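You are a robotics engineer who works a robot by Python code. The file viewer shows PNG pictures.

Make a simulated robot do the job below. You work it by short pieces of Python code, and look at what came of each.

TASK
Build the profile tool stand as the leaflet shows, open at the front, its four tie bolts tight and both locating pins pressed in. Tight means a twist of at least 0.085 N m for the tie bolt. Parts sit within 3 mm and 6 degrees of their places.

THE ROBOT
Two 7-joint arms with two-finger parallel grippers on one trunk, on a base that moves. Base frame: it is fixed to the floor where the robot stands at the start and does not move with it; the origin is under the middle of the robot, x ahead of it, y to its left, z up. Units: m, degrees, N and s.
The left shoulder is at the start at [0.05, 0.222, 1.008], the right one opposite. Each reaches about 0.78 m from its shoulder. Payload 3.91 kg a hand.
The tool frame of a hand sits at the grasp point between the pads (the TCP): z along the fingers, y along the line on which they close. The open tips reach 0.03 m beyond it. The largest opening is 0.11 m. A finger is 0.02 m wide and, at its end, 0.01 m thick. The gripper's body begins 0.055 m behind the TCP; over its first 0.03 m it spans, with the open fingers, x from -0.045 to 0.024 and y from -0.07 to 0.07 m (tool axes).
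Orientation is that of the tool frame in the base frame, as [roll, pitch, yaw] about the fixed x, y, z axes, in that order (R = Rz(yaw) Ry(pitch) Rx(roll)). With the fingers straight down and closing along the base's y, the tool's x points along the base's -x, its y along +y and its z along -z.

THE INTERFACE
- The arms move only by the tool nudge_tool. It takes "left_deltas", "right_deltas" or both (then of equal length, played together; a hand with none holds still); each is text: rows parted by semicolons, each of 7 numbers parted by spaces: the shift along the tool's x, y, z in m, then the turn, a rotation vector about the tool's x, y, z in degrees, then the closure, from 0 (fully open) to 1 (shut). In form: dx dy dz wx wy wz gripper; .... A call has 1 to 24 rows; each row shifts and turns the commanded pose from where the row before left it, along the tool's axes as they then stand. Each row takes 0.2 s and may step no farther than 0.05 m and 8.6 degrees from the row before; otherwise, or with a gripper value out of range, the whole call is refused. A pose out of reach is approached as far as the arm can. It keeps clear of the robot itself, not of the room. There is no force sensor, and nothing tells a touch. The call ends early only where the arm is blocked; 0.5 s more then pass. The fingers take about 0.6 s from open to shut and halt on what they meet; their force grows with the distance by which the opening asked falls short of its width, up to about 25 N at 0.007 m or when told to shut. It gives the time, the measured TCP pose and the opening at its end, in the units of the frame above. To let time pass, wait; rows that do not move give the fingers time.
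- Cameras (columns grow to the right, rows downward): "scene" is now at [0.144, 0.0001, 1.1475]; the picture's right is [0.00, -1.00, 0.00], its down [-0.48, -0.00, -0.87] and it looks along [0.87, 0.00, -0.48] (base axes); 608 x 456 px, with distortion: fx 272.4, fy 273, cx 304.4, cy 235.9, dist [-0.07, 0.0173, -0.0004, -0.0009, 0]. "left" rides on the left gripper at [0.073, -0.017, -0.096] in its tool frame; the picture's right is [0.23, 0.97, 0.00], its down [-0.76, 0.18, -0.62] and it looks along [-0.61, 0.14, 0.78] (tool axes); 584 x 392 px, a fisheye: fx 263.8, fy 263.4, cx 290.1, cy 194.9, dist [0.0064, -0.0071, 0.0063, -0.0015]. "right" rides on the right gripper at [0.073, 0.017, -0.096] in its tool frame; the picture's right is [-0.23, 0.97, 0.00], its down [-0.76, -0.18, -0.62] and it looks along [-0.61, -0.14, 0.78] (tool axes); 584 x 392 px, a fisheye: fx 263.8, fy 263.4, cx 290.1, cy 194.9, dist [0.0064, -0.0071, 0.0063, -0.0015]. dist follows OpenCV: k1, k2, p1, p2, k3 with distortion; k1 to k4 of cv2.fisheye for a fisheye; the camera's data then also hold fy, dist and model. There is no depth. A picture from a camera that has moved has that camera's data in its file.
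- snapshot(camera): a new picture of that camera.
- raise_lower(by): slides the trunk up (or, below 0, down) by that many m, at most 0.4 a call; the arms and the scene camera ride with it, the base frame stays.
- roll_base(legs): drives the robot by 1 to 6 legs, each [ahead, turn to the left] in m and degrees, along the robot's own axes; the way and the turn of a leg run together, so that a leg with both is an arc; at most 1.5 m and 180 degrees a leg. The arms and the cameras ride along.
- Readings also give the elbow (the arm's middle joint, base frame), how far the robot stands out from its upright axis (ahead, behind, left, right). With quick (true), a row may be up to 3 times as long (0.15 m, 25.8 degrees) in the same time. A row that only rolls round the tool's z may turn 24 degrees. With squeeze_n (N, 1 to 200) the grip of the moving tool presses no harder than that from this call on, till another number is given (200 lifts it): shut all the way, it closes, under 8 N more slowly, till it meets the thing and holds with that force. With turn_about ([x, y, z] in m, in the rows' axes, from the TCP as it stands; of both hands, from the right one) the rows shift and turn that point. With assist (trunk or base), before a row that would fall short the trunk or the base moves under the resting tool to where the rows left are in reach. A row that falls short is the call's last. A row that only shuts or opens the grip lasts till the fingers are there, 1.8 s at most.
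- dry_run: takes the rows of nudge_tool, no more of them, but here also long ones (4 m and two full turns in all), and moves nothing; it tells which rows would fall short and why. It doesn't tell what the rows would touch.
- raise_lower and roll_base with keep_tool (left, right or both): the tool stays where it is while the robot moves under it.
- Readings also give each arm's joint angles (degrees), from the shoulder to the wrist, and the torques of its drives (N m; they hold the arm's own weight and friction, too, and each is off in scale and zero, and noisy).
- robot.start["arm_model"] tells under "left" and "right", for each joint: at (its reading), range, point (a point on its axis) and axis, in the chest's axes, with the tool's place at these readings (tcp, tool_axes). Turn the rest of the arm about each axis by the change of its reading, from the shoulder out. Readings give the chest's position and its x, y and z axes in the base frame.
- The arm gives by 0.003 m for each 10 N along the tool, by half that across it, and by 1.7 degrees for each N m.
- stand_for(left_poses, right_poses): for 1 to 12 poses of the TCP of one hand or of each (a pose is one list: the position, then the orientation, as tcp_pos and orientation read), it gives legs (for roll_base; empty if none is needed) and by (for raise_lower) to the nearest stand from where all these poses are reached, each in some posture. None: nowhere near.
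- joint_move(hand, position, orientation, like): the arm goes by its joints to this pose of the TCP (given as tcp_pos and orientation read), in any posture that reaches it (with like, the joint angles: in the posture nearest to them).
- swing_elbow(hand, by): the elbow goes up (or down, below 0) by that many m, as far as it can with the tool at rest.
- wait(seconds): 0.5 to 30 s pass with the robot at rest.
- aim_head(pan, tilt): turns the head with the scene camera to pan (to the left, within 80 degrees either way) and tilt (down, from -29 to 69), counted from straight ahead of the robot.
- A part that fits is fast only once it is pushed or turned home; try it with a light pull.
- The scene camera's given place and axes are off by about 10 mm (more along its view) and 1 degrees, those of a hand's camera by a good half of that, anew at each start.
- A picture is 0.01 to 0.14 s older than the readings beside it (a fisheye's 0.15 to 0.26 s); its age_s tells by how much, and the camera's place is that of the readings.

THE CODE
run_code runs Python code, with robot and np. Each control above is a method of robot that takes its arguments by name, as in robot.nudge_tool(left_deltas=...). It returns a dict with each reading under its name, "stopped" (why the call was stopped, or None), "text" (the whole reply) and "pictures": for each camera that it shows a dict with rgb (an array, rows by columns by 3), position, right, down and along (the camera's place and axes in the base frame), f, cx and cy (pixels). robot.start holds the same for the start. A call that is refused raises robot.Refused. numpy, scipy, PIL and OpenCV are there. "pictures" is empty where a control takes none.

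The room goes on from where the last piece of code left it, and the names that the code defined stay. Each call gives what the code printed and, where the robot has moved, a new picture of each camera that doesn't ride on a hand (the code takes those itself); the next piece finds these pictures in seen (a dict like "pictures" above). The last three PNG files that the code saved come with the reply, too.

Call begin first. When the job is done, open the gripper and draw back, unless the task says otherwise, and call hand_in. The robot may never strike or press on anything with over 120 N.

Request:
begin()

```text
The code runs in /workdir/runs/start0.
clock: 0.0
left_tcp_pos: [0.4352, 0.224, 1.0286]
left_orientation: [179.9, 0.0, -179.8]
left_width: 0.1098
left_joint angles: [114.4, 44.6, -84.0, 91.0, -71.0, 112.2, -128.8]
left_joint torques: [7.54, -2.12, 7.3, -1.13, 0.21, -0.1, 0.0]
left_elbow: [0.2514, 0.4171, 1.1061]
right_tcp_pos: [0.3827, -0.1315, 1.0219]
right_orientation: [179.9, 0.1, 180.0]
right_width: 0.1102
right_joint angles: [113.9, 36.3, -80.2, 102.0, -65.0, 108.4, -108.4]
right_joint torques: [9.52, -0.98, 5.92, -0.98, -0.04, -0.08, 0.05]
right_elbow: [0.2772, -0.383, 1.1128]
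trunk travel left (down, up): [-0.25, 0.232]
robot x, y, heading: [-0.0006, -0.001, 0.1]
stands out: [0.483, 0.293, 0.483, 0.446]
chest position: [0.0004, -0.0007, 1.0075]
chest axes: [[1.0, 0.0, 0.0], [0.0, 1.0, 0.0], [0.0, 0.0, 1.0]]
head pan, tilt: [0.0, 29.0]
at 0 s; pictures: scene
```

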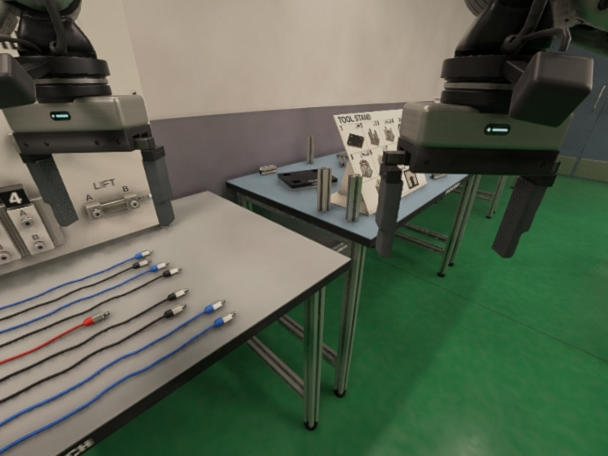

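```python
import json, os
from PIL import Image
print({k:(v if k!='pictures' else list(v)) for k,v in robot.start.items() if k!='text'})
p=robot.start['pictures']['scene']
print({k:v for k,v in p.items() if k!='rgb'})
def save(p,name,s=1):
    im=Image.fromarray(p['rgb'] if isinstance(p,dict) else p)
    if s!=1: im=im.resize((int(im.width*s),int(im.height*s)),Image.LANCZOS)
    im.save(name)
r=robot.aim_head(pan=-45,tilt=25); 
r=robot.snapshot(camera='scene'); save(r['pictures']['scene'],'a.png',1.5)
r=robot.aim_head(pan=45,tilt=25); 
r=robot.snapshot(camera='scene'); save(r['pictures']['scene'],'b.png',1.5)
r=robot.aim_head(pan=-10,tilt=25); 
r=robot.snapshot(camera='scene'); save(r['pictures']['scene'],'c.png',2)
print(r['text'])
```

```text
{'stopped': None, 'clock': 0.0, 'left_tcp_pos': [0.4352, 0.224, 1.0286], 'left_orientation': [179.9, 0.0, -179.8], 'left_width': 0.1098, 'left_joint angles': [114.4, 44.6, -84.0, 91.0, -71.0, 112.2, -128.8], 'left_joint torques': [7.54, -2.12, 7.3, -1.13, 0.21, -0.1, 0.0], 'left_elbow': [0.2514, 0.4171, 1.1061], 'right_tcp_pos': [0.3827, -0.1315, 1.0219], 'right_orientation': [179.9, 0.1, 180.0], 'right_width': 0.1102, 'right_joint angles': [113.9, 36.3, -80.2, 102.0, -65.0, 108.4, -108.4], 'right_joint torques': [9.52, -0.98, 5.92, -0.98, -0.04, -0.08, 0.05], 'right_elbow': [0.2772, -0.383, 1.1128], 'trunk travel left (down, up)': [-0.25, 0.232], 'robot x, y, heading': [-0.0006, -0.001, 0.1], 'stands out': [0.483, 0.293, 0.483, 0.446], 'chest position': [0.0004, -0.0007, 1.0075], 'chest axes': [[1.0, 0.0, 0.0], [0.0, 1.0, 0.0], [0.0, 0.0, 1.0]], 'head pan, tilt': [0.0, 29.0], 'pictures': ['scene', 'right', 'left'], 'arm_model': {'left': {'at': [114.39, 44.65, -83.99, 91.04, -71.02, 112.21, -128.83], 'range': [[-66.0, 170.0], [-23.0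, 147.0], [-147.0, 147.0], [2.0, 144.0], [-164.0, 164.0], [-115.0, 115.0], [-172.0, 172.0]], 'point': [[0.05, 0.1578, 0.0], [0.05, 0.2222, 0.0], [0.1078, 0.285, 0.0262], [0.2547, 0.4172, 0.0951], [0.3215, 0.3647, 0.136], [0.4353, 0.2236, 0.2102], [0.4353, 0.2236, 0.1552]], 'axis': [[0.0, -1.0, 0.0], [-0.4129, 0.0, 0.9108], [-0.648, -0.7028, -0.2938], [0.4777, -0.0745, -0.8754], [-0.5814, 0.7201, -0.3786], [0.7781, 0.6281, -0.0003], [-0.0001, 0.0007, 1.0]], 'slides': [False, False, False, False, False, False, False], 'tcp': [0.4354, 0.2235, 0.0202], 'tool_axes': [[-1.0, -0.0014, -0.0001], [-0.0014, 1.0, -0.0007], [0.0001, -0.0007, -1.0]]}, 'right': {'at': [113.93, 36.28, -80.18, 101.96, -65.01, 108.35, -108.4], 'range': [[-66.0, 170.0], [-23.0, 147.0], [-147.0, 147.0], [2.0, 144.0], [-164.0, 164.0], [-115.0, 115.0], [-172.0, 172.0]], 'point': [[0.05, -0.1578, 0.0], [0.05, -0.2222, 0.0], [0.1158, -0.2751, 0.0292], [0.2786, -0.3824, 0.1052], [0.3226, -0.3078, 0.1423], [0.3816, -0.1316, 0.2042], [0.3816, -0.1315, 0.1492]], 'axis': [[0.0, -1.0, 0.0], [0.4056, 0.0, -0.914], [0.7369, -0.5917, 0.327], [-0.4919, -0.1375, 0.8597], [0.301, 0.8997, 0.3161], [-0.9483, 0.3174, -0.0004], [0.0008, 0.0011, -1.0]], 'slides': [False, False, False, False, False, False, False], 'tcp': [0.3818, -0.1314, 0.0142], 'tool_axes': [[-1.0, 0.002, -0.0008], [0.002, 1.0, 0.0011], [0.0008, 0.0011, -1.0]]}}}
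{'position': array([1.4400e-01, 1.0000e-04, 1.1475e+00]), 'right': array([ 8.e-04, -1.e+00,  0.e+00]), 'down': array([-4.844e-01, -4.000e-04, -8.748e-01]), 'along': array([ 8.748e-01,  7.000e-04, -4.844e-01]), 'f': 272.4, 'cx': 304.4, 'cy': 235.9, 'fy': 273.0, 'dist': array([-0.07  ,  0.0173, -0.0004, -0.0009,  0.    ]), 'model': 'radial', 'age_s': 0.054}
taken
at 5 s; pictures: scene, a.png, b.png, c.png
```

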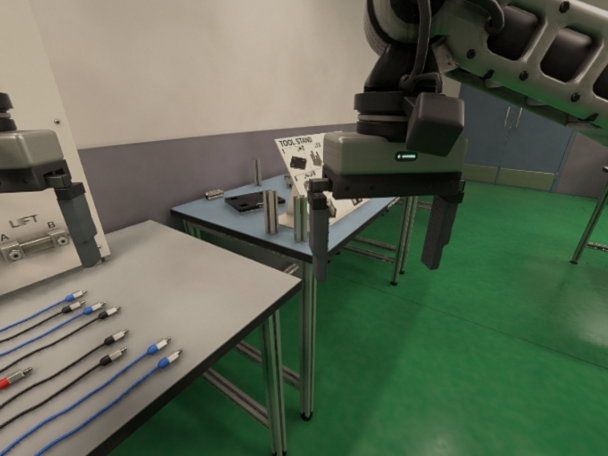

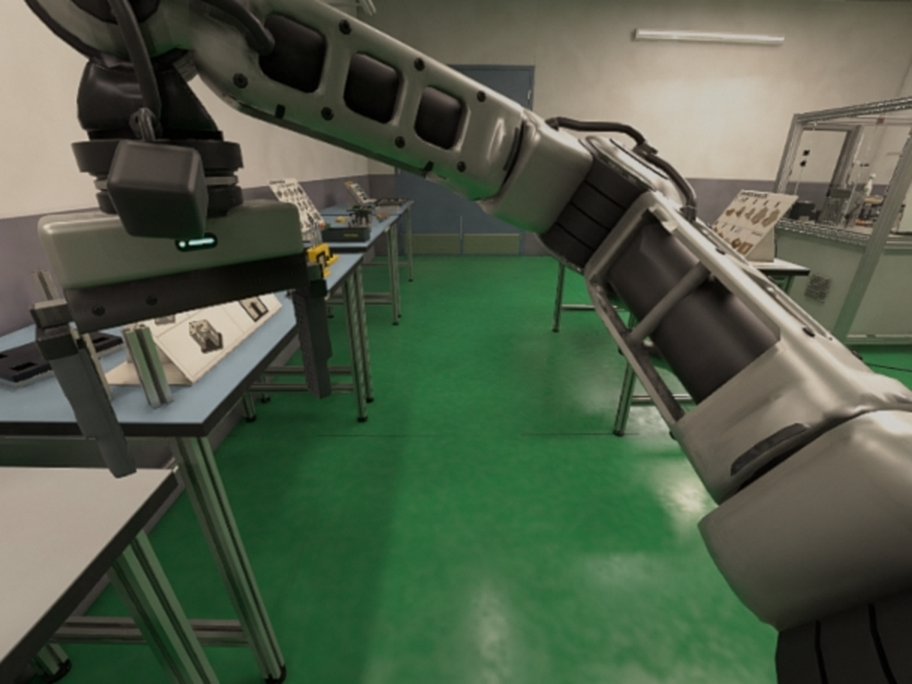

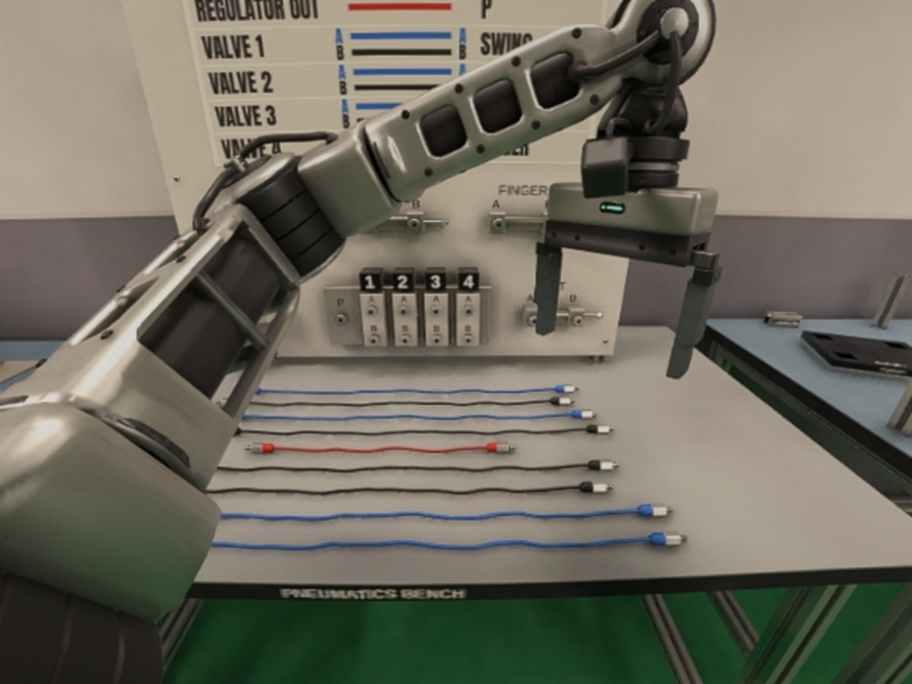

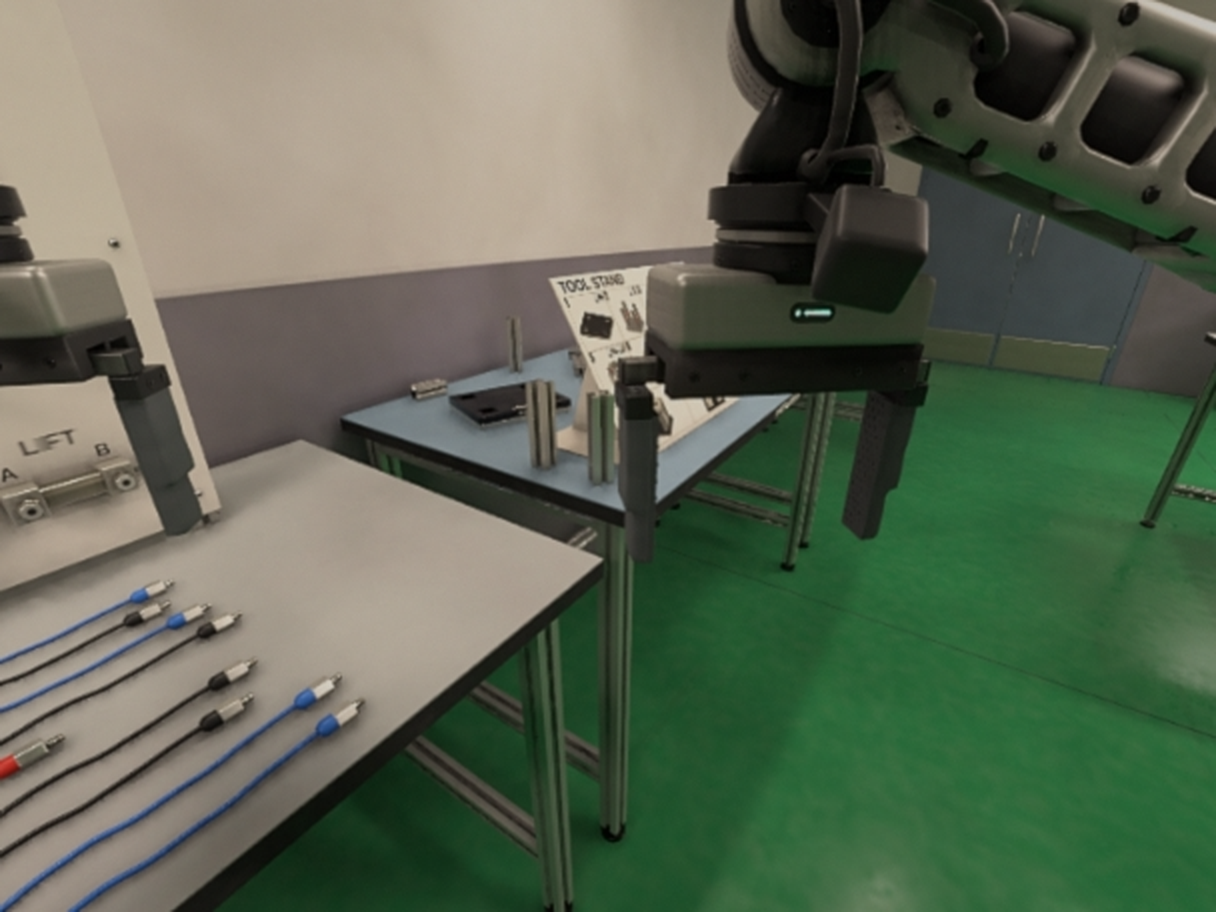

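```python
import cv2
from scipy.spatial.transform import Rotation as Rot
np.set_printoptions(precision=4,suppress=True,linewidth=150)
def Kof(p): return np.array([[p['f'],0,p['cx']],[0,p.get('fy',p['f']),p['cy']],[0,0,1.]])
def Rof(p): return np.array([p['right'],p['down'],p['along']]).T
def und(p,uv):
    uv=np.array(uv,float).reshape(-1,1,2)
    if p['model']=='radial':
        n=cv2.undistortPointsIter(uv,Kof(p),np.array(p['dist'],float),None,None,(3,100,1e-9))
    else:
        n=cv2.fisheye.undistortPoints(uv,Kof(p),np.array(p['dist'],float)[:4])
    return n.reshape(-1,2)
def rays(p,uv):
    n=und(p,uv); d=np.c_[n,np.ones(len(n))]@Rof(p).T
    return d/np.linalg.norm(d,axis=1)[:,None]
def onz(p,uv,z):
    d=rays(p,uv); o=np.array(p['position'])
    return o+d*((z-o[2])/d[:,2])[:,None]
def proj(p,X):
    X=np.array(X,float).reshape(-1,3); c=(X-np.array(p['position']))@Rof(p)
    if p['model']=='radial':
        u,_=cv2.projectPoints(c,np.zeros(3),np.zeros(3),Kof(p),np.array(p['dist'],float))
    else:
        u,_=cv2.fisheye.projectPoints(c.reshape(-1,1,3),np.zeros(3),np.zeros(3),Kof(p),np.array(p['dist'],float)[:4])
    return u.reshape(-1,2)
p0=robot.start['pictures']['scene']
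print(onz(p0,[(341,393),(311,426),(442,275),(450,265)],0))
for z in (0.7,0.75,0.8):
    print(z,onz(p0,[(372,240),(226,181),(352,258),(207,190),(60,430),(470,172)],z))
print({k:v for k,v in robot.start['pictures']['left'].items() if k!='rgb'})
save(robot.start['pictures']['left'],'a.png',1.5);save(robot.start['pictures']['right'],'b.png',1.5)
```

```text
[[ 0.8199 -0.1577  0.    ]
 [ 0.686  -0.0258  0.    ]
 [ 1.6514 -0.9649 -0.    ]
 [ 1.7718 -1.0799  0.    ]]
0.7 [[ 0.9243 -0.2236  0.7   ]
 [ 1.5613  0.4237  0.7   ]
 [ 0.8172 -0.1406  0.7   ]
 [ 1.4186  0.4821  0.7   ]
 [ 0.3407  0.373   0.7   ]
 [ 1.7659 -1.0229  0.7   ]]
0.75 [[ 0.8371 -0.1986  0.75  ]
 [ 1.4029  0.3764  0.75  ]
 [ 0.742  -0.1249  0.75  ]
 [ 1.2762  0.4282  0.75  ]
 [ 0.3187  0.3314  0.75  ]
 [ 1.5847 -0.9086  0.75  ]]
0.8 [[ 0.7499 -0.1736  0.8   ]
 [ 1.2445  0.3291  0.8   ]
 [ 0.6668 -0.1092  0.8   ]
 [ 1.1338  0.3744  0.8   ]
 [ 0.2967  0.2897  0.8   ]
 [ 1.4035 -0.7943  0.8   ]]
{'position': array([0.3618, 0.2062, 1.1247]), 'right': array([-0.2275,  0.9738, -0.0006]), 'down': array([0.7613, 0.1782, 0.6235]), 'along': array([ 0.6072,  0.1413, -0.7819]), 'f': 263.8, 'cx': 290.1, 'cy': 194.9, 'fy': 263.4, 'dist': array([ 0.0064, -0.0071,  0.0063, -0.0015]), 'model': 'fisheye', 'age_s': 0.21}
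at 5 s; pictures: a.png, b.png
```

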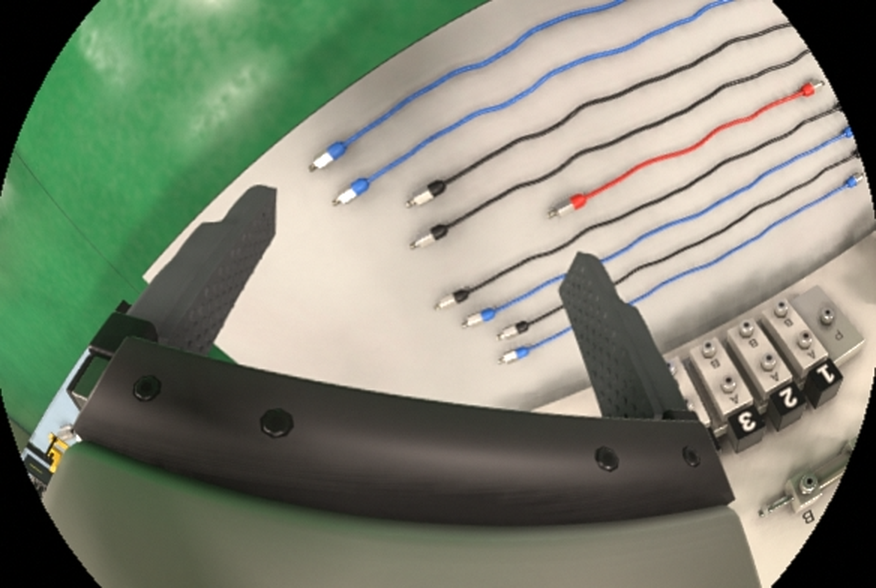

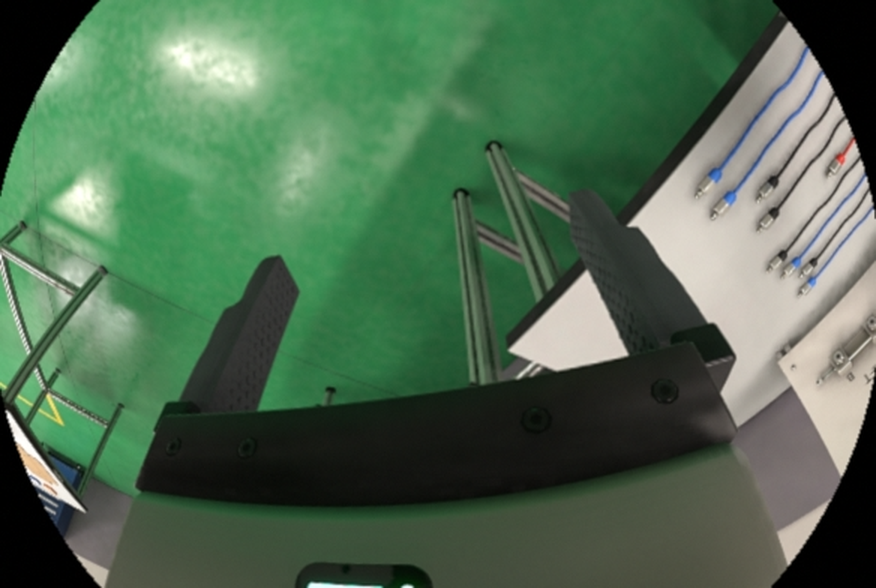

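```python
r=robot.roll_base(legs=[[0,-68],[0.7,0],[0,23],[0.45,0]])
print(r['text'])
robot.aim_head(pan=75,tilt=25)
r=robot.snapshot(camera='scene'); save(r['pictures']['scene'],'a.png',2)
```

```text
clock: 16.2
left_tcp_pos: [1.05, -1.1104, 1.029]
left_orientation: [-180.0, 0.0, 135.7]
left_width: 0.1098
left_joint angles: [114.3, 44.6, -83.9, 91.0, -71.1, 112.3, -128.9]
left_joint torques: [7.9, -1.69, 7.34, -1.09, 0.17, -0.1, 0.11]
left_elbow: [1.0549, -0.8468, 1.1026]
right_tcp_pos: [0.7629, -1.3268, 1.0232]
right_orientation: [179.9, 0.1, 135.5]
right_width: 0.1102
right_joint angles: [113.9, 36.3, -80.1, 102.0, -65.1, 108.4, -108.4]
right_joint torques: [9.72, -1.19, 5.72, -1.32, -0.04, -0.11, 0.09]
right_elbow: [0.5102, -1.4336, 1.1113]
trunk travel left (down, up): [-0.25, 0.232]
robot x, y, heading: [0.5774, -0.9686, -44.3]
stands out: [0.483, 0.293, 0.483, 0.446]
chest position: [0.5821, -0.9668, 1.0074]
chest axes: [[0.715, -0.6991, 0.0], [0.6991, 0.715, 0.0], [0.0, 0.0, 1.0]]
head pan, tilt: [-10.1, 25.1]
at 18 s; pictures: scene, a.png
```

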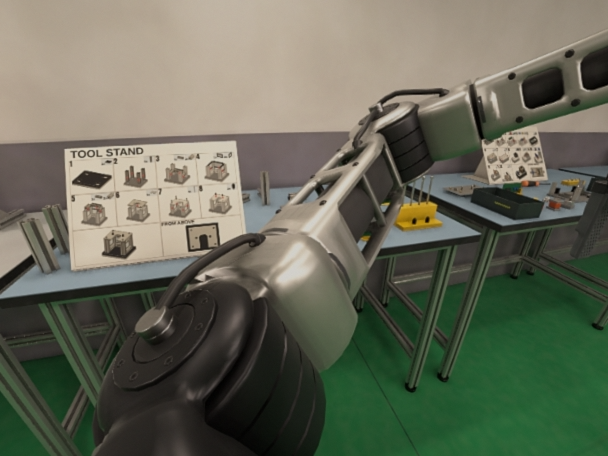

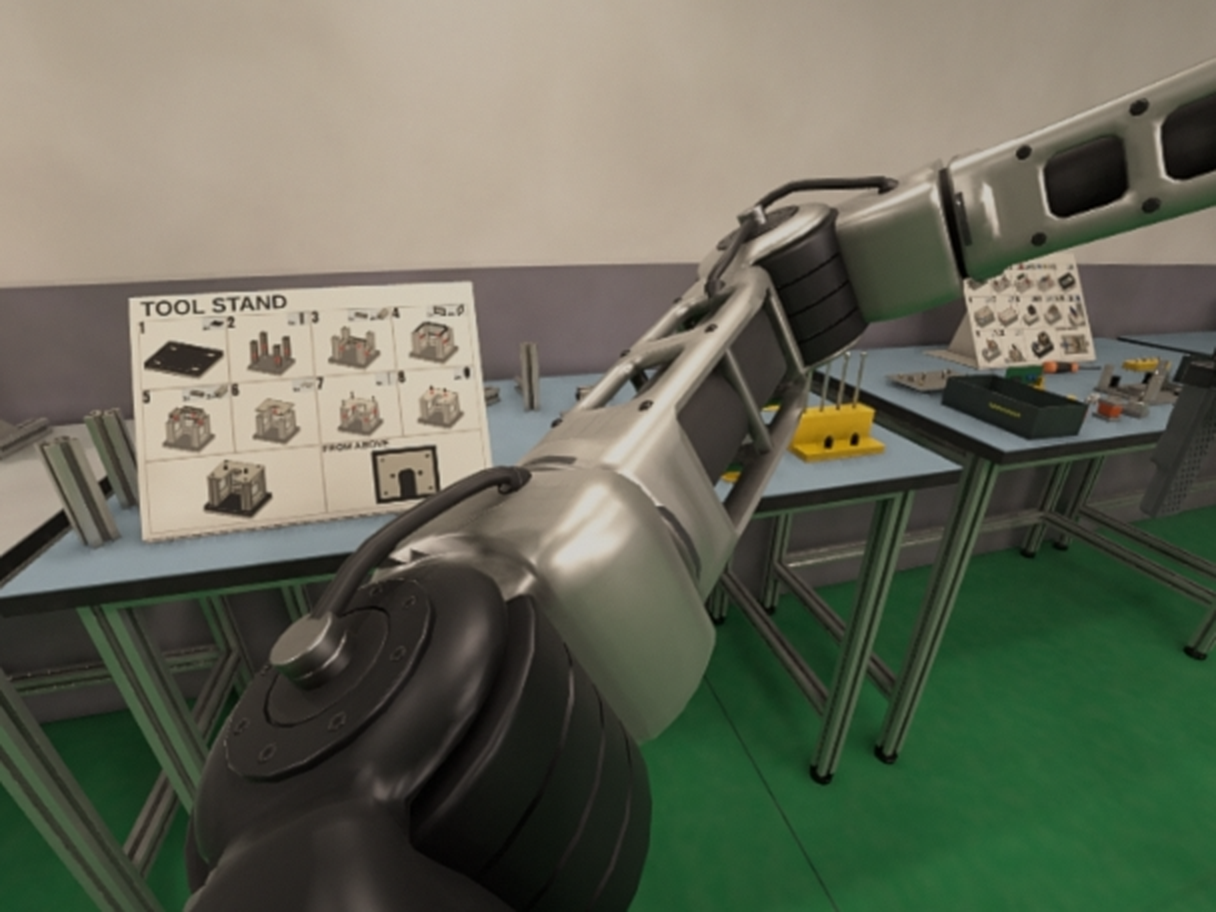

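```python
r=robot.roll_base(legs=[[0,89.3]])
print(r['text'])
robot.aim_head(pan=0,tilt=25)
r=robot.snapshot(camera='scene'); save(r['pictures']['scene'],'a.png',2)
```

```text
clock: 22.4
left_tcp_pos: [0.7264, -0.4982, 1.0282]
left_orientation: [-180.0, 0.0, -134.4]
left_width: 0.1098
left_joint angles: [114.2, 44.8, -83.8, 91.1, -71.1, 112.3, -128.9]
left_joint torques: [7.63, -2.43, 6.86, -1.17, 0.12, -0.1, 0.03]
left_elbow: [0.4627, -0.4892, 1.1032]
right_tcp_pos: [0.9416, -0.7851, 1.023]
right_orientation: [179.9, 0.1, -134.5]
right_width: 0.1102
right_joint angles: [113.8, 36.2, -80.1, 101.9, -65.1, 108.4, -108.4]
right_joint torques: [9.32, -0.58, 5.83, -0.79, -0.04, -0.13, 0.04]
right_elbow: [1.0492, -1.034, 1.113]
trunk travel left (down, up): [-0.25, 0.232]
robot x, y, heading: [0.5783, -0.9664, 45.8]
stands out: [0.483, 0.293, 0.483, 0.446]
chest position: [0.5822, -0.9669, 1.0074]
chest axes: [[0.6994, 0.7147, 0.0], [-0.7147, 0.6994, 0.0002], [0.0002, -0.0001, 1.0]]
head pan, tilt: [74.9, 25.1]
at 24 s; pictures: scene, a.png
```

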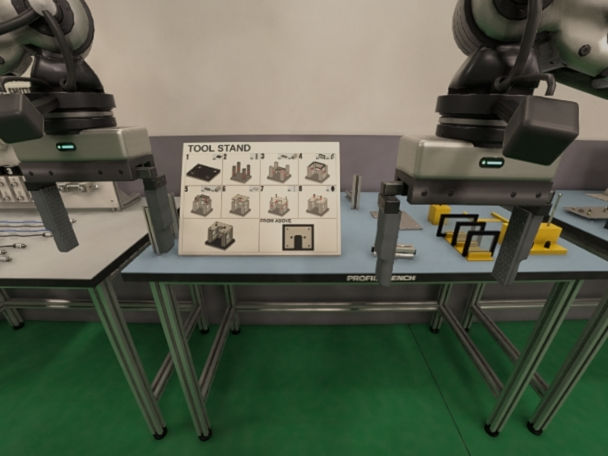

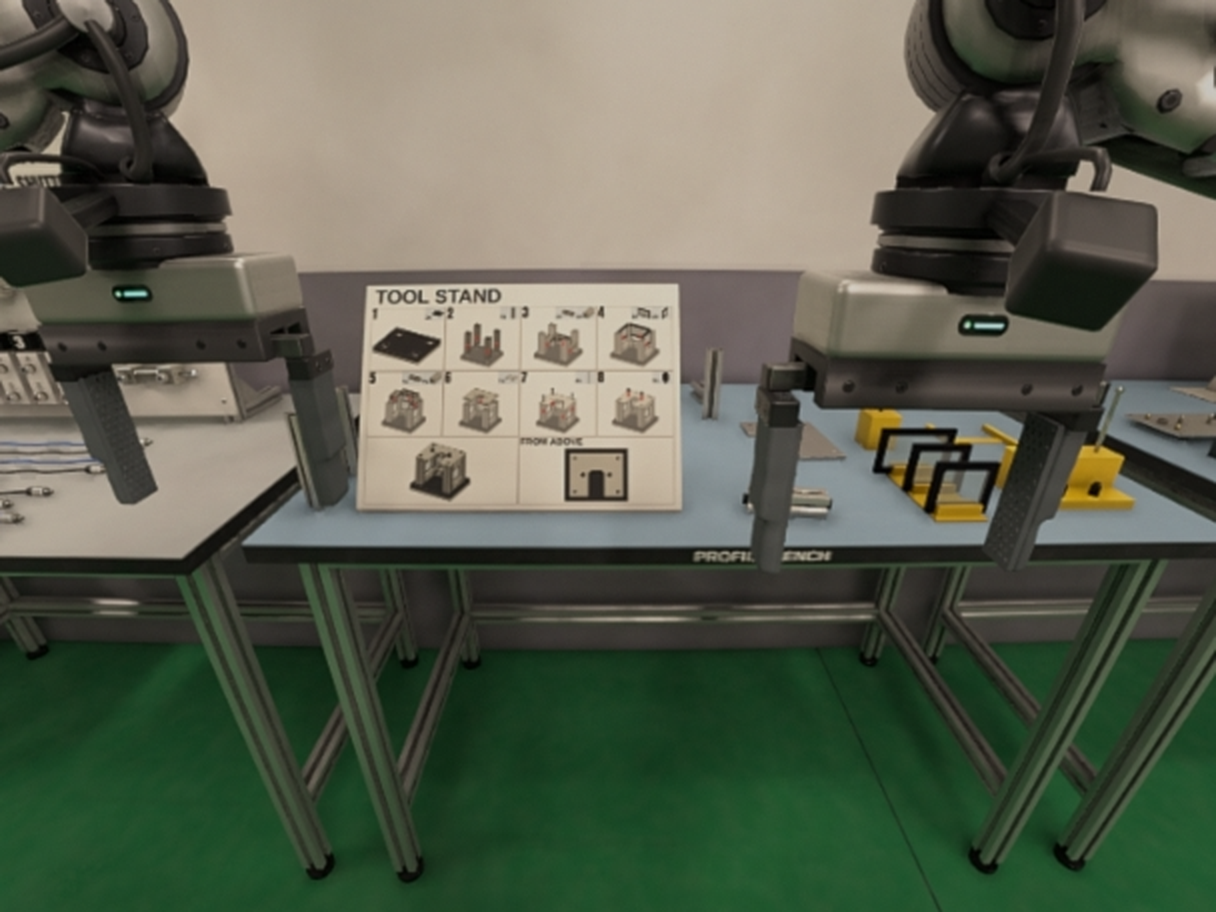

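```python
pA=r['pictures']['scene']
print(onz(pA,[(205,437),(492,432),(236,332),(435,330)],0))
for z in (0.75,0.78,0.8):
    print(z,onz(pA,[(121,273),(300,273.5),(600,271)],z))
r=robot.raise_lower(by=0.23)
print(r['text'])
robot.aim_head(pan=-5,tilt=38)
r=robot.snapshot(camera='scene'); pB=r['pictures']['scene']; save(pB,'a.png',2)
```

```text
[[ 0.8221 -0.1587  0.    ]
 [ 1.6496 -0.9594  0.    ]
 [ 1.22    0.2509  0.    ]
 [ 2.0533 -0.554   0.    ]]
0.75 [[ 0.7542 -0.0584  0.75  ]
 [ 1.1133 -0.4048  0.75  ]
 [ 1.7366 -1.0141  0.75  ]]
0.78 [[ 0.7489 -0.1179  0.78  ]
 [ 1.0814 -0.4386  0.78  ]
 [ 1.6586 -1.0028  0.78  ]]
0.8 [[ 0.7454 -0.1576  0.8   ]
 [ 1.0602 -0.4612  0.8   ]
 [ 1.6065 -0.9953  0.8   ]]
clock: 27.6
left_tcp_pos: [0.7261, -0.4988, 1.2576]
left_orientation: [-180.0, 0.0, -134.4]
left_width: 0.1098
left_joint angles: [114.6, 44.6, -84.0, 90.8, -70.9, 112.5, -129.0]
left_joint torques: [7.85, -2.97, 7.4, -0.99, 0.14, -0.06, 0.0]
left_elbow: [0.4622, -0.4958, 1.3306]
right_tcp_pos: [0.9429, -0.7855, 1.2511]
right_orientation: [179.9, 0.1, -134.5]
right_width: 0.1102
right_joint angles: [114.1, 36.1, -80.2, 101.6, -64.9, 108.5, -108.5]
right_joint torques: [10.09, -1.3, 5.97, -1.21, 0.05, 0.01, 0.01]
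right_elbow: [1.0479, -1.0337, 1.3399]
trunk travel left (down, up): [-0.48, 0.002]
robot x, y, heading: [0.5783, -0.9664, 45.8]
stands out: [0.483, 0.293, 0.482, 0.446]
chest position: [0.5812, -0.9659, 1.2356]
chest axes: [[0.6993, 0.7148, 0.0], [-0.7148, 0.6993, 0.0], [0.0, 0.0, 1.0]]
head pan, tilt: [0.0, 25.0]
at 29 s; pictures: scene, a.png
```

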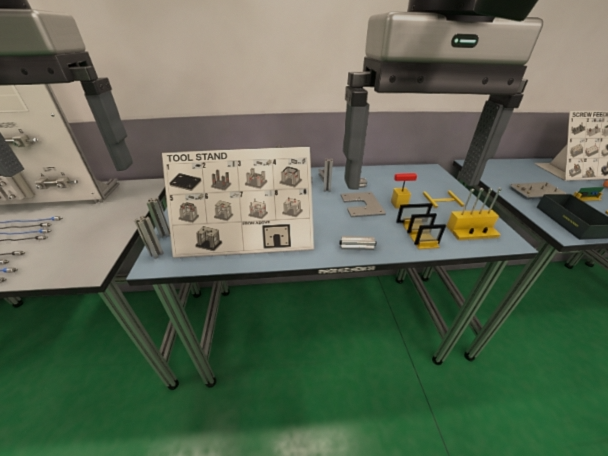

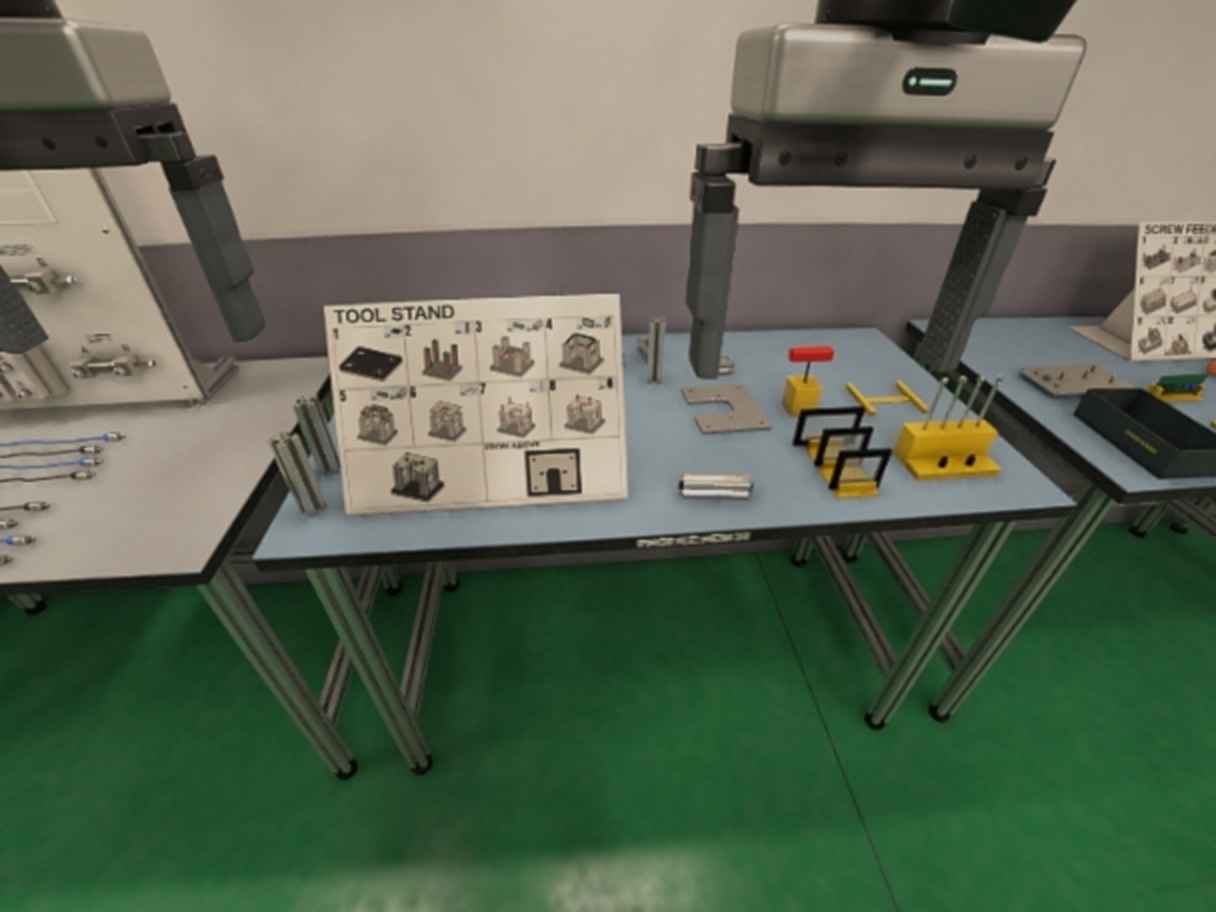

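```python
TH=np.radians(45.8); O=np.array([0.5783,-0.9664,0.])
RW=Rot.from_euler('z',TH).as_matrix()
def toW(x): return (np.array(x,float)-O)@RW
def toB(x): return np.array(x,float)@RW.T+O
def camW(p):
    q=dict(p); q['position']=toW(p['position'])
    for k in('right','down','along'): q[k]=np.array(p[k])@RW
    return q
def tri(obs):
    A=np.zeros((3,3));b=np.zeros(3);L=[]
    for p,uv in obs:
        d=rays(p,[uv])[0];o=np.array(p['position']);M=np.eye(3)-np.outer(d,d);A+=M;b+=M@o;L.append((M,o))
    x=np.linalg.solve(A,b)
    return x,[round(float(np.linalg.norm(M@(x-o)))*1000,1) for M,o in L]
a,b=camW(pA),camW(pB)
print(tri([(a,(121,273)),(b,(126.5,279.5))]))
print(tri([(a,(183.5,142)),(b,(162,153))]))
print(tri([(a,(339.5,141.5)),(b,(309.5,146.5))]))
print(tri([(a,(178,255)),(b,(172.5,256.5))]))
print(tri([(a,(341,255)),(b,(314,249))]))
print(onz(b,[(126.5,279.5),(539,251),(438,164),(358,243),(363,204),(415,247),(477,238),(402,205)],0.78))
```

```text
(array([0.7021, 0.4475, 0.7967]), [0.9, 0.9])
(array([0.914 , 0.3241, 1.0792]), [0.0, 0.0])
(array([ 0.9221, -0.0987,  1.0771]), [1.2, 1.2])
(array([0.7865, 0.338 , 0.8008]), [0.3, 0.3])
(array([ 0.7764, -0.0998,  0.8068]), [0.7, 0.7])
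[[ 0.7193  0.4604  0.78  ]
 [ 0.7245 -0.8603  0.78  ]
 [ 1.4394 -0.8529  0.78  ]
 [ 0.8243 -0.2541  0.78  ]
 [ 1.0679 -0.3361  0.78  ]
 [ 0.7862 -0.4392  0.78  ]
 [ 0.8119 -0.6825  0.78  ]
 [ 1.047  -0.4948  0.78  ]]
at 29 s; pictures: none, as the robot has not moved
```

```python
import time
S={'r':None}
def upd(r):
    if 'left_tcp_pos' in r: S['r']=r
    return r
def pose(h,r=None):
    r=r or S['r']
    return toW(r[h+'_tcp_pos']), RW.T@Rot.from_euler('xyz',r[h+'_orientation'],degrees=True).as_matrix()
RD=np.diag([-1.,1,-1])
def Rz(a): return Rot.from_euler('z',a,degrees=True).as_matrix()
def Ry(a): return Rot.from_euler('y',a,degrees=True).as_matrix()
def Rx(a): return Rot.from_euler('x',a,degrees=True).as_matrix()
def ori(yaw=0,pitch=0,roll=0):
    # pitch>0: fingers tilt forward (before yaw)
    return Rz(yaw)@Ry(-pitch)@Rx(roll)@RD
def ypr(R):
    e=Rot.from_matrix(R@RD.T).as_euler('xyz',degrees=True); return np.array([e[2],-e[1],e[0]])
G={'left':0.,'right':0.}
def mkrows(p0,R0,p1,R1,g,step=0.04,astep=7.5,nmin=1):
    rv=Rot.from_matrix(R0.T@R1).as_rotvec(); ang=np.degrees(np.linalg.norm(rv))
    n=int(max(nmin,np.ceil(np.linalg.norm(p1-p0)/step),np.ceil(ang/astep)))
    rows=[];Rc=R0.copy();dR=Rot.from_rotvec(rv/n).as_matrix()
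    for i in range(n):
        d=Rc.T@((p1-p0)/n); rows.append([*d,*np.degrees(rv/n),g]); Rc=Rc@dR
    return rows
def txt(rows): return '; '.join(' '.join('%.5f'%v for v in r) for r in rows)
def st(h=None):
    r=S['r']
    for k in ([h] if h else ['left','right']):
        p,R=pose(k); print(k,p,'ypr',np.round(ypr(R),1),'w',r[k+'_width'],'q',r[k+'_joint angles'],'elb',np.round(toW(r[k+'_elbow']),3))
    if not h:
        x=r['robot x, y, heading']; print('base',toW([x[0],x[1],0])[:2],round(x[2]-45.8,2),'chest z',r['chest position'][2],'t',r['clock'])
def send(h,rows,**kw):
    for i in range(0,len(rows),24):
        r=upd(robot.nudge_tool(**{h+'_deltas':txt(rows[i:i+24])},**kw))
        if r['stopped']: print('STOPPED',r['stopped']); break
    return r
def go(h,p=None,R=None,g=None,step=0.04,astep=7.5,**kw):
    p0,R0=pose(h)
    p=p0 if p is None else np.array(p,float); R=R0 if R is None else R
    if g is not None: G[h]=g
    return send(h,mkrows(p0,R0,p,R,G[h],step,astep),**kw)
def dry(h,p,R):
    p0,R0=pose(h); rv=Rot.from_matrix(R0.T@R).as_rotvec()
    r=robot.dry_run(**{h+'_deltas':txt([[*(R0.T@(np.array(p)-p0)),*np.degrees(rv),G[h]]])}); print(r['text']); return r
def snap(c,name=None,s=2,rot=None):
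    p=camW(robot.snapshot(camera=c)['pictures'][c])
    if name:
        im=p['rgb']
        if (c!='scene') if rot is None else rot: im=im[::-1,::-1]
        save(np.ascontiguousarray(im),name,s)
    return p
r=upd(robot.roll_base(legs=[[0.2,0]])); st()
dry('left',[0.76,0.115,1.03],ori(0,45))
```

```text
left [0.6429 0.2199 1.2571] ypr [-0.2 -0.1  0. ] w 0.1098 q [114.6, 44.6, -83.9, 90.8, -70.9, 112.4, -128.9] elb [0.464 0.413 1.332]
right [ 0.5887 -0.1369  1.2516] ypr [-0.3  0.1  0.1] w 0.1102 q [114.2, 36.1, -80.1, 101.6, -64.8, 108.6, -108.5] elb [ 0.482 -0.387  1.341]
base [ 0.2042 -0.0019] -0.4 chest z 1.2369 t 30.7
every row is in reach
at 31 s; pictures: scene
```

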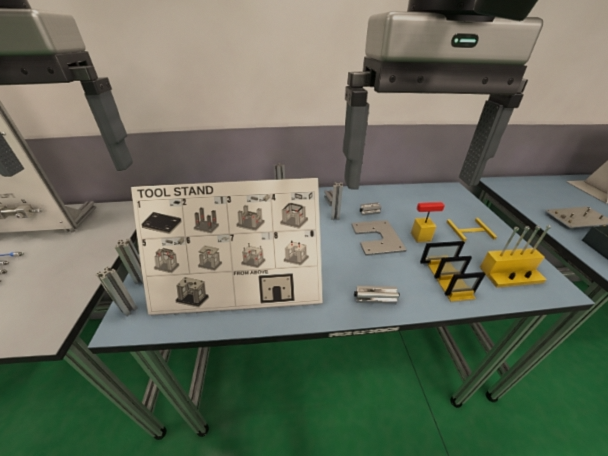

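```python
go('left',[0.76,0.115,1.06],ori(0,45)); st('left')
p=snap('left','a.png',2); print(p['position'])
```

```text
left [0.7581 0.1145 1.0621] ypr [ 0.  45.2  0.1] w 0.1098 q [93.9, 35.6, -102.3, 106.5, -135.7, 69.0, -96.1] elb [0.513 0.374 1.247]
[0.6399 0.0976 1.077 ]
at 33 s; pictures: scene, a.png
```

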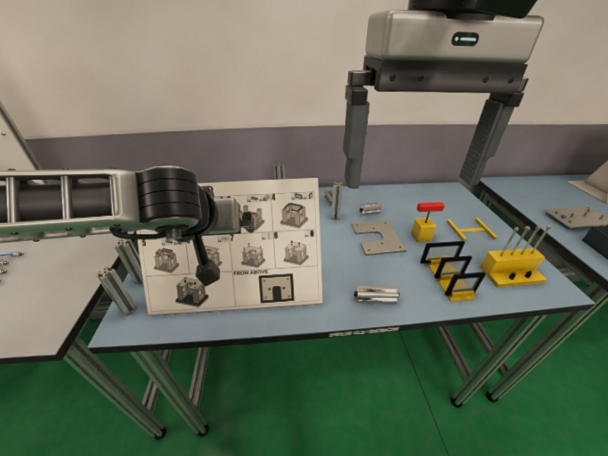

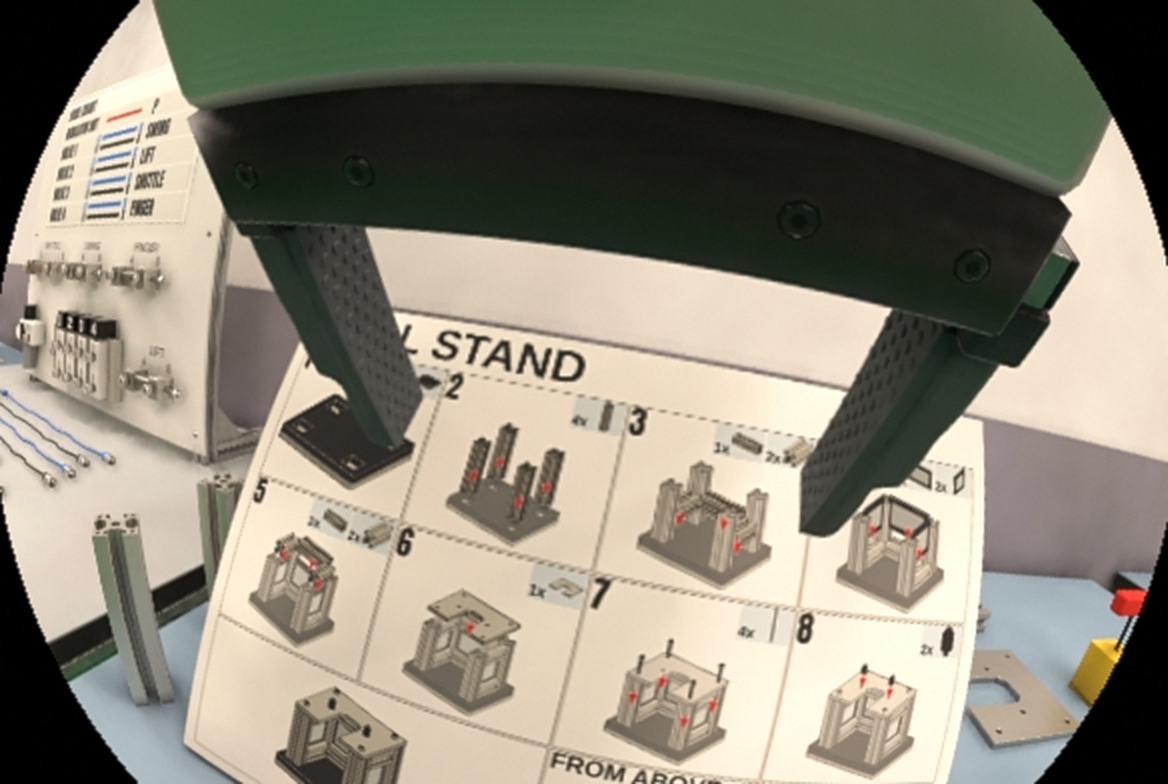

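```python
LC=np.array([0.85,0.115,0.9405]); LU=np.array([0.136,0,0.275]);LU/=np.linalg.norm(LU); LN=np.array([-LU[2],0,LU[0]])
def rect(p,c,ex,ey,w,h,res):
    nx,ny=int(w/res),int(h/res)
    u=(np.arange(nx)-nx/2+.5)*res; v=(np.arange(ny)-ny/2+.5)*res
    X=np.array(c)+u[None,:,None]*np.array(ex)+v[:,None,None]*np.array(ey)
    uv=fproj(p,X.reshape(-1,3)).reshape(ny,nx,2).astype(np.float32)
    return cv2.remap(p['rgb'],uv[...,0],uv[...,1],cv2.INTER_CUBIC)
def fproj(p,X):
    X=np.array(X,float).reshape(-1,3); c=(X-np.array(p['position']))@Rof(p); k=p['dist']
    if p['model']=='radial':
        x=c[:,0]/c[:,2];y=c[:,1]/c[:,2];r2=x*x+y*y;d=1+k[0]*r2+k[1]*r2*r2+k[4]*r2**3
        xd=x*d+2*k[2]*x*y+k[3]*(r2+2*x*x); yd=y*d+k[2]*(r2+2*y*y)+2*k[3]*x*y
    else:
        rr=np.hypot(c[:,0],c[:,1])+1e-12; t=np.arctan2(rr,c[:,2]); td=t*(1+k[0]*t**2+k[1]*t**4+k[2]*t**6+k[3]*t**8)
        xd=c[:,0]/rr*td; yd=c[:,1]/rr*td
    return np.c_[p['f']*xd+p['cx'],p['fy']*yd+p['cy']]
LP={}
def leaf(y,u):
    c=LC+LU*u; c[1]=y
    R=ori(0,55); cam=c+LN*0.165
    tcp=cam-R@np.array([0.073,-0.017,-0.096])
    print('tip clearance',(tcp+R[:,2]*0.03-LC)@LN, tcp)
    go('left',tcp,R); robot.wait(seconds=0.5)
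    p=snap('left'); LP[(y,u)]=p
    return rect(p,c,[0,-1,0],-LU,0.24,0.12,0.0002)
a=leaf(0.22,0.075); b=leaf(0.01,0.075)
save(a,'a.png'); save(b,'b.png'); st('left')
```

```text
tip clearance 0.02942116219184278 [0.8559 0.237  1.0856]
tip clearance 0.02942116219184278 [0.8559 0.027  1.0856]
left [0.8559 0.0261 1.0848] ypr [ 0.2 55.1 -0.2] w 0.1098 q [89.9, 13.7, -99.1, 76.1, -143.0, 62.4, -98.7] elb [0.553 0.265 1.238]
at 37 s; pictures: scene, a.png, b.png
```

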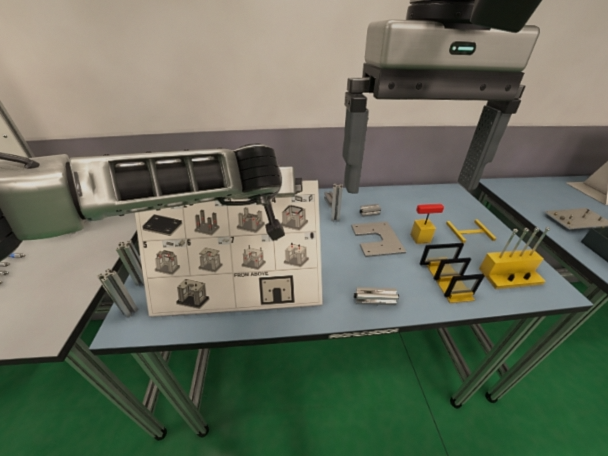

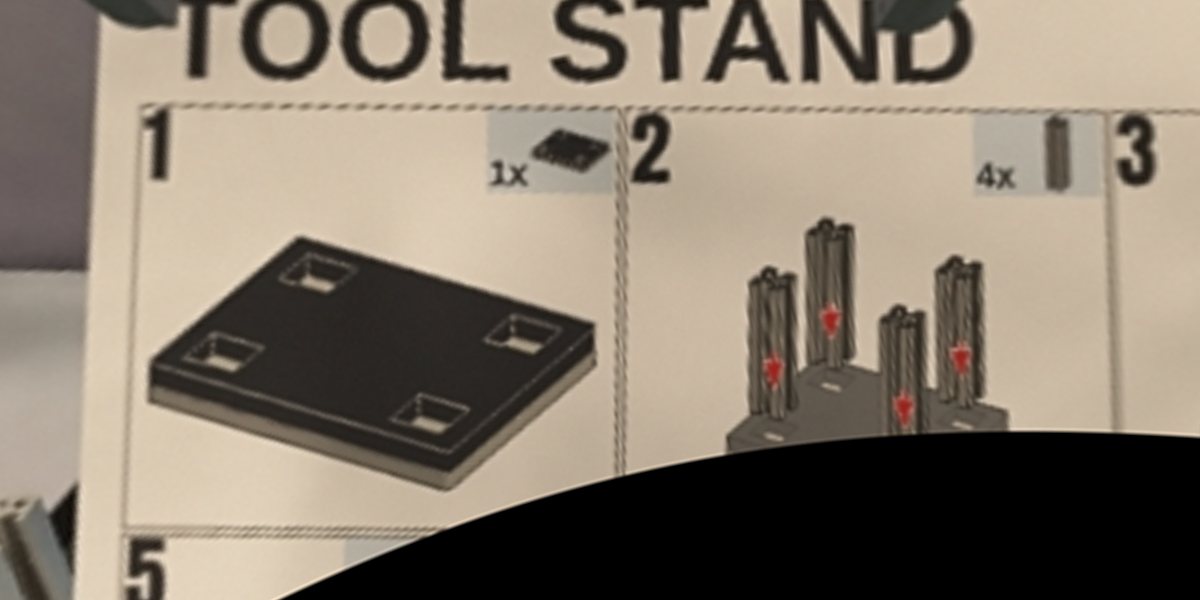

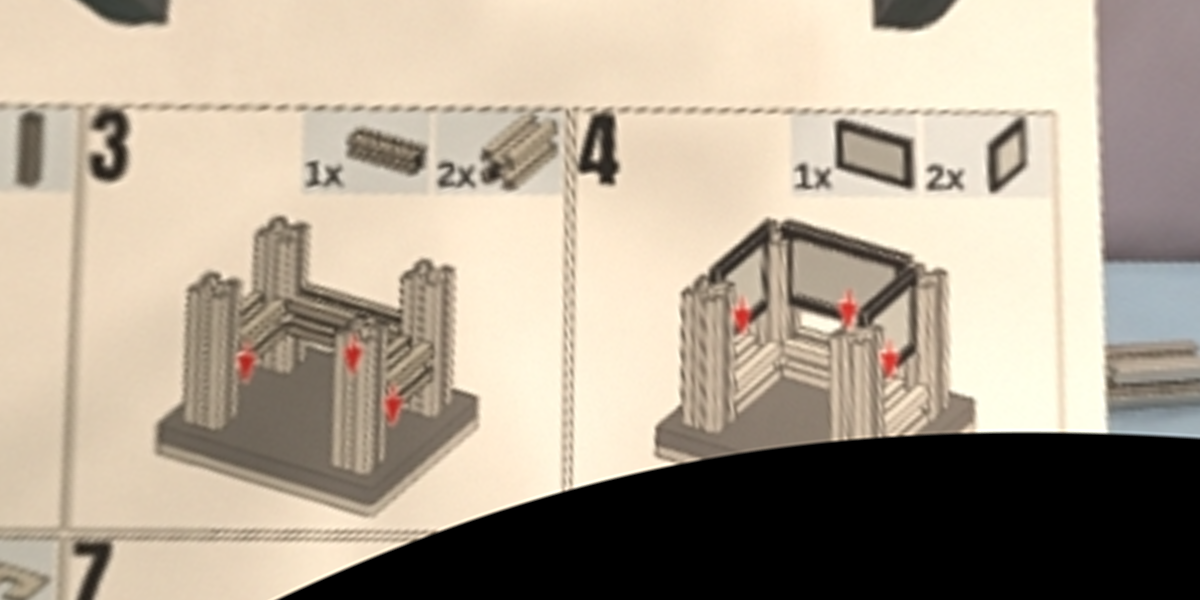

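```python
def leaf(y,u,du=0.025,w=0.22,h=0.11):
    c=LC+LU*u; c[1]=y
    R=ori(0,55); cam=c+LN*0.165
    tcp=cam-R@np.array([0.073,-0.017,-0.096])
    go('left',tcp,R); robot.wait(seconds=0.5)
    p=snap('left'); LP[(y,u)]=p
    return rect(p,c+LU*du,[0,-1,0],-LU,w,h,0.00017)
a=leaf(0.02,0.03,0.035); b=leaf(0.02,-0.05,0.03); c=leaf(0.22,-0.05,0.03)
save(a,'a.png'); save(b,'b.png'); save(c,'c.png'); st('left')
```

```text
left [0.8006 0.2356 0.973 ] ypr [-0.4 54.8  0.5] w 0.1098 q [81.6, 48.2, -109.0, 96.4, -162.7, 45.6, -89.6] elb [0.469 0.427 1.204]
at 42 s; pictures: scene, a.png, b.png, c.png
```

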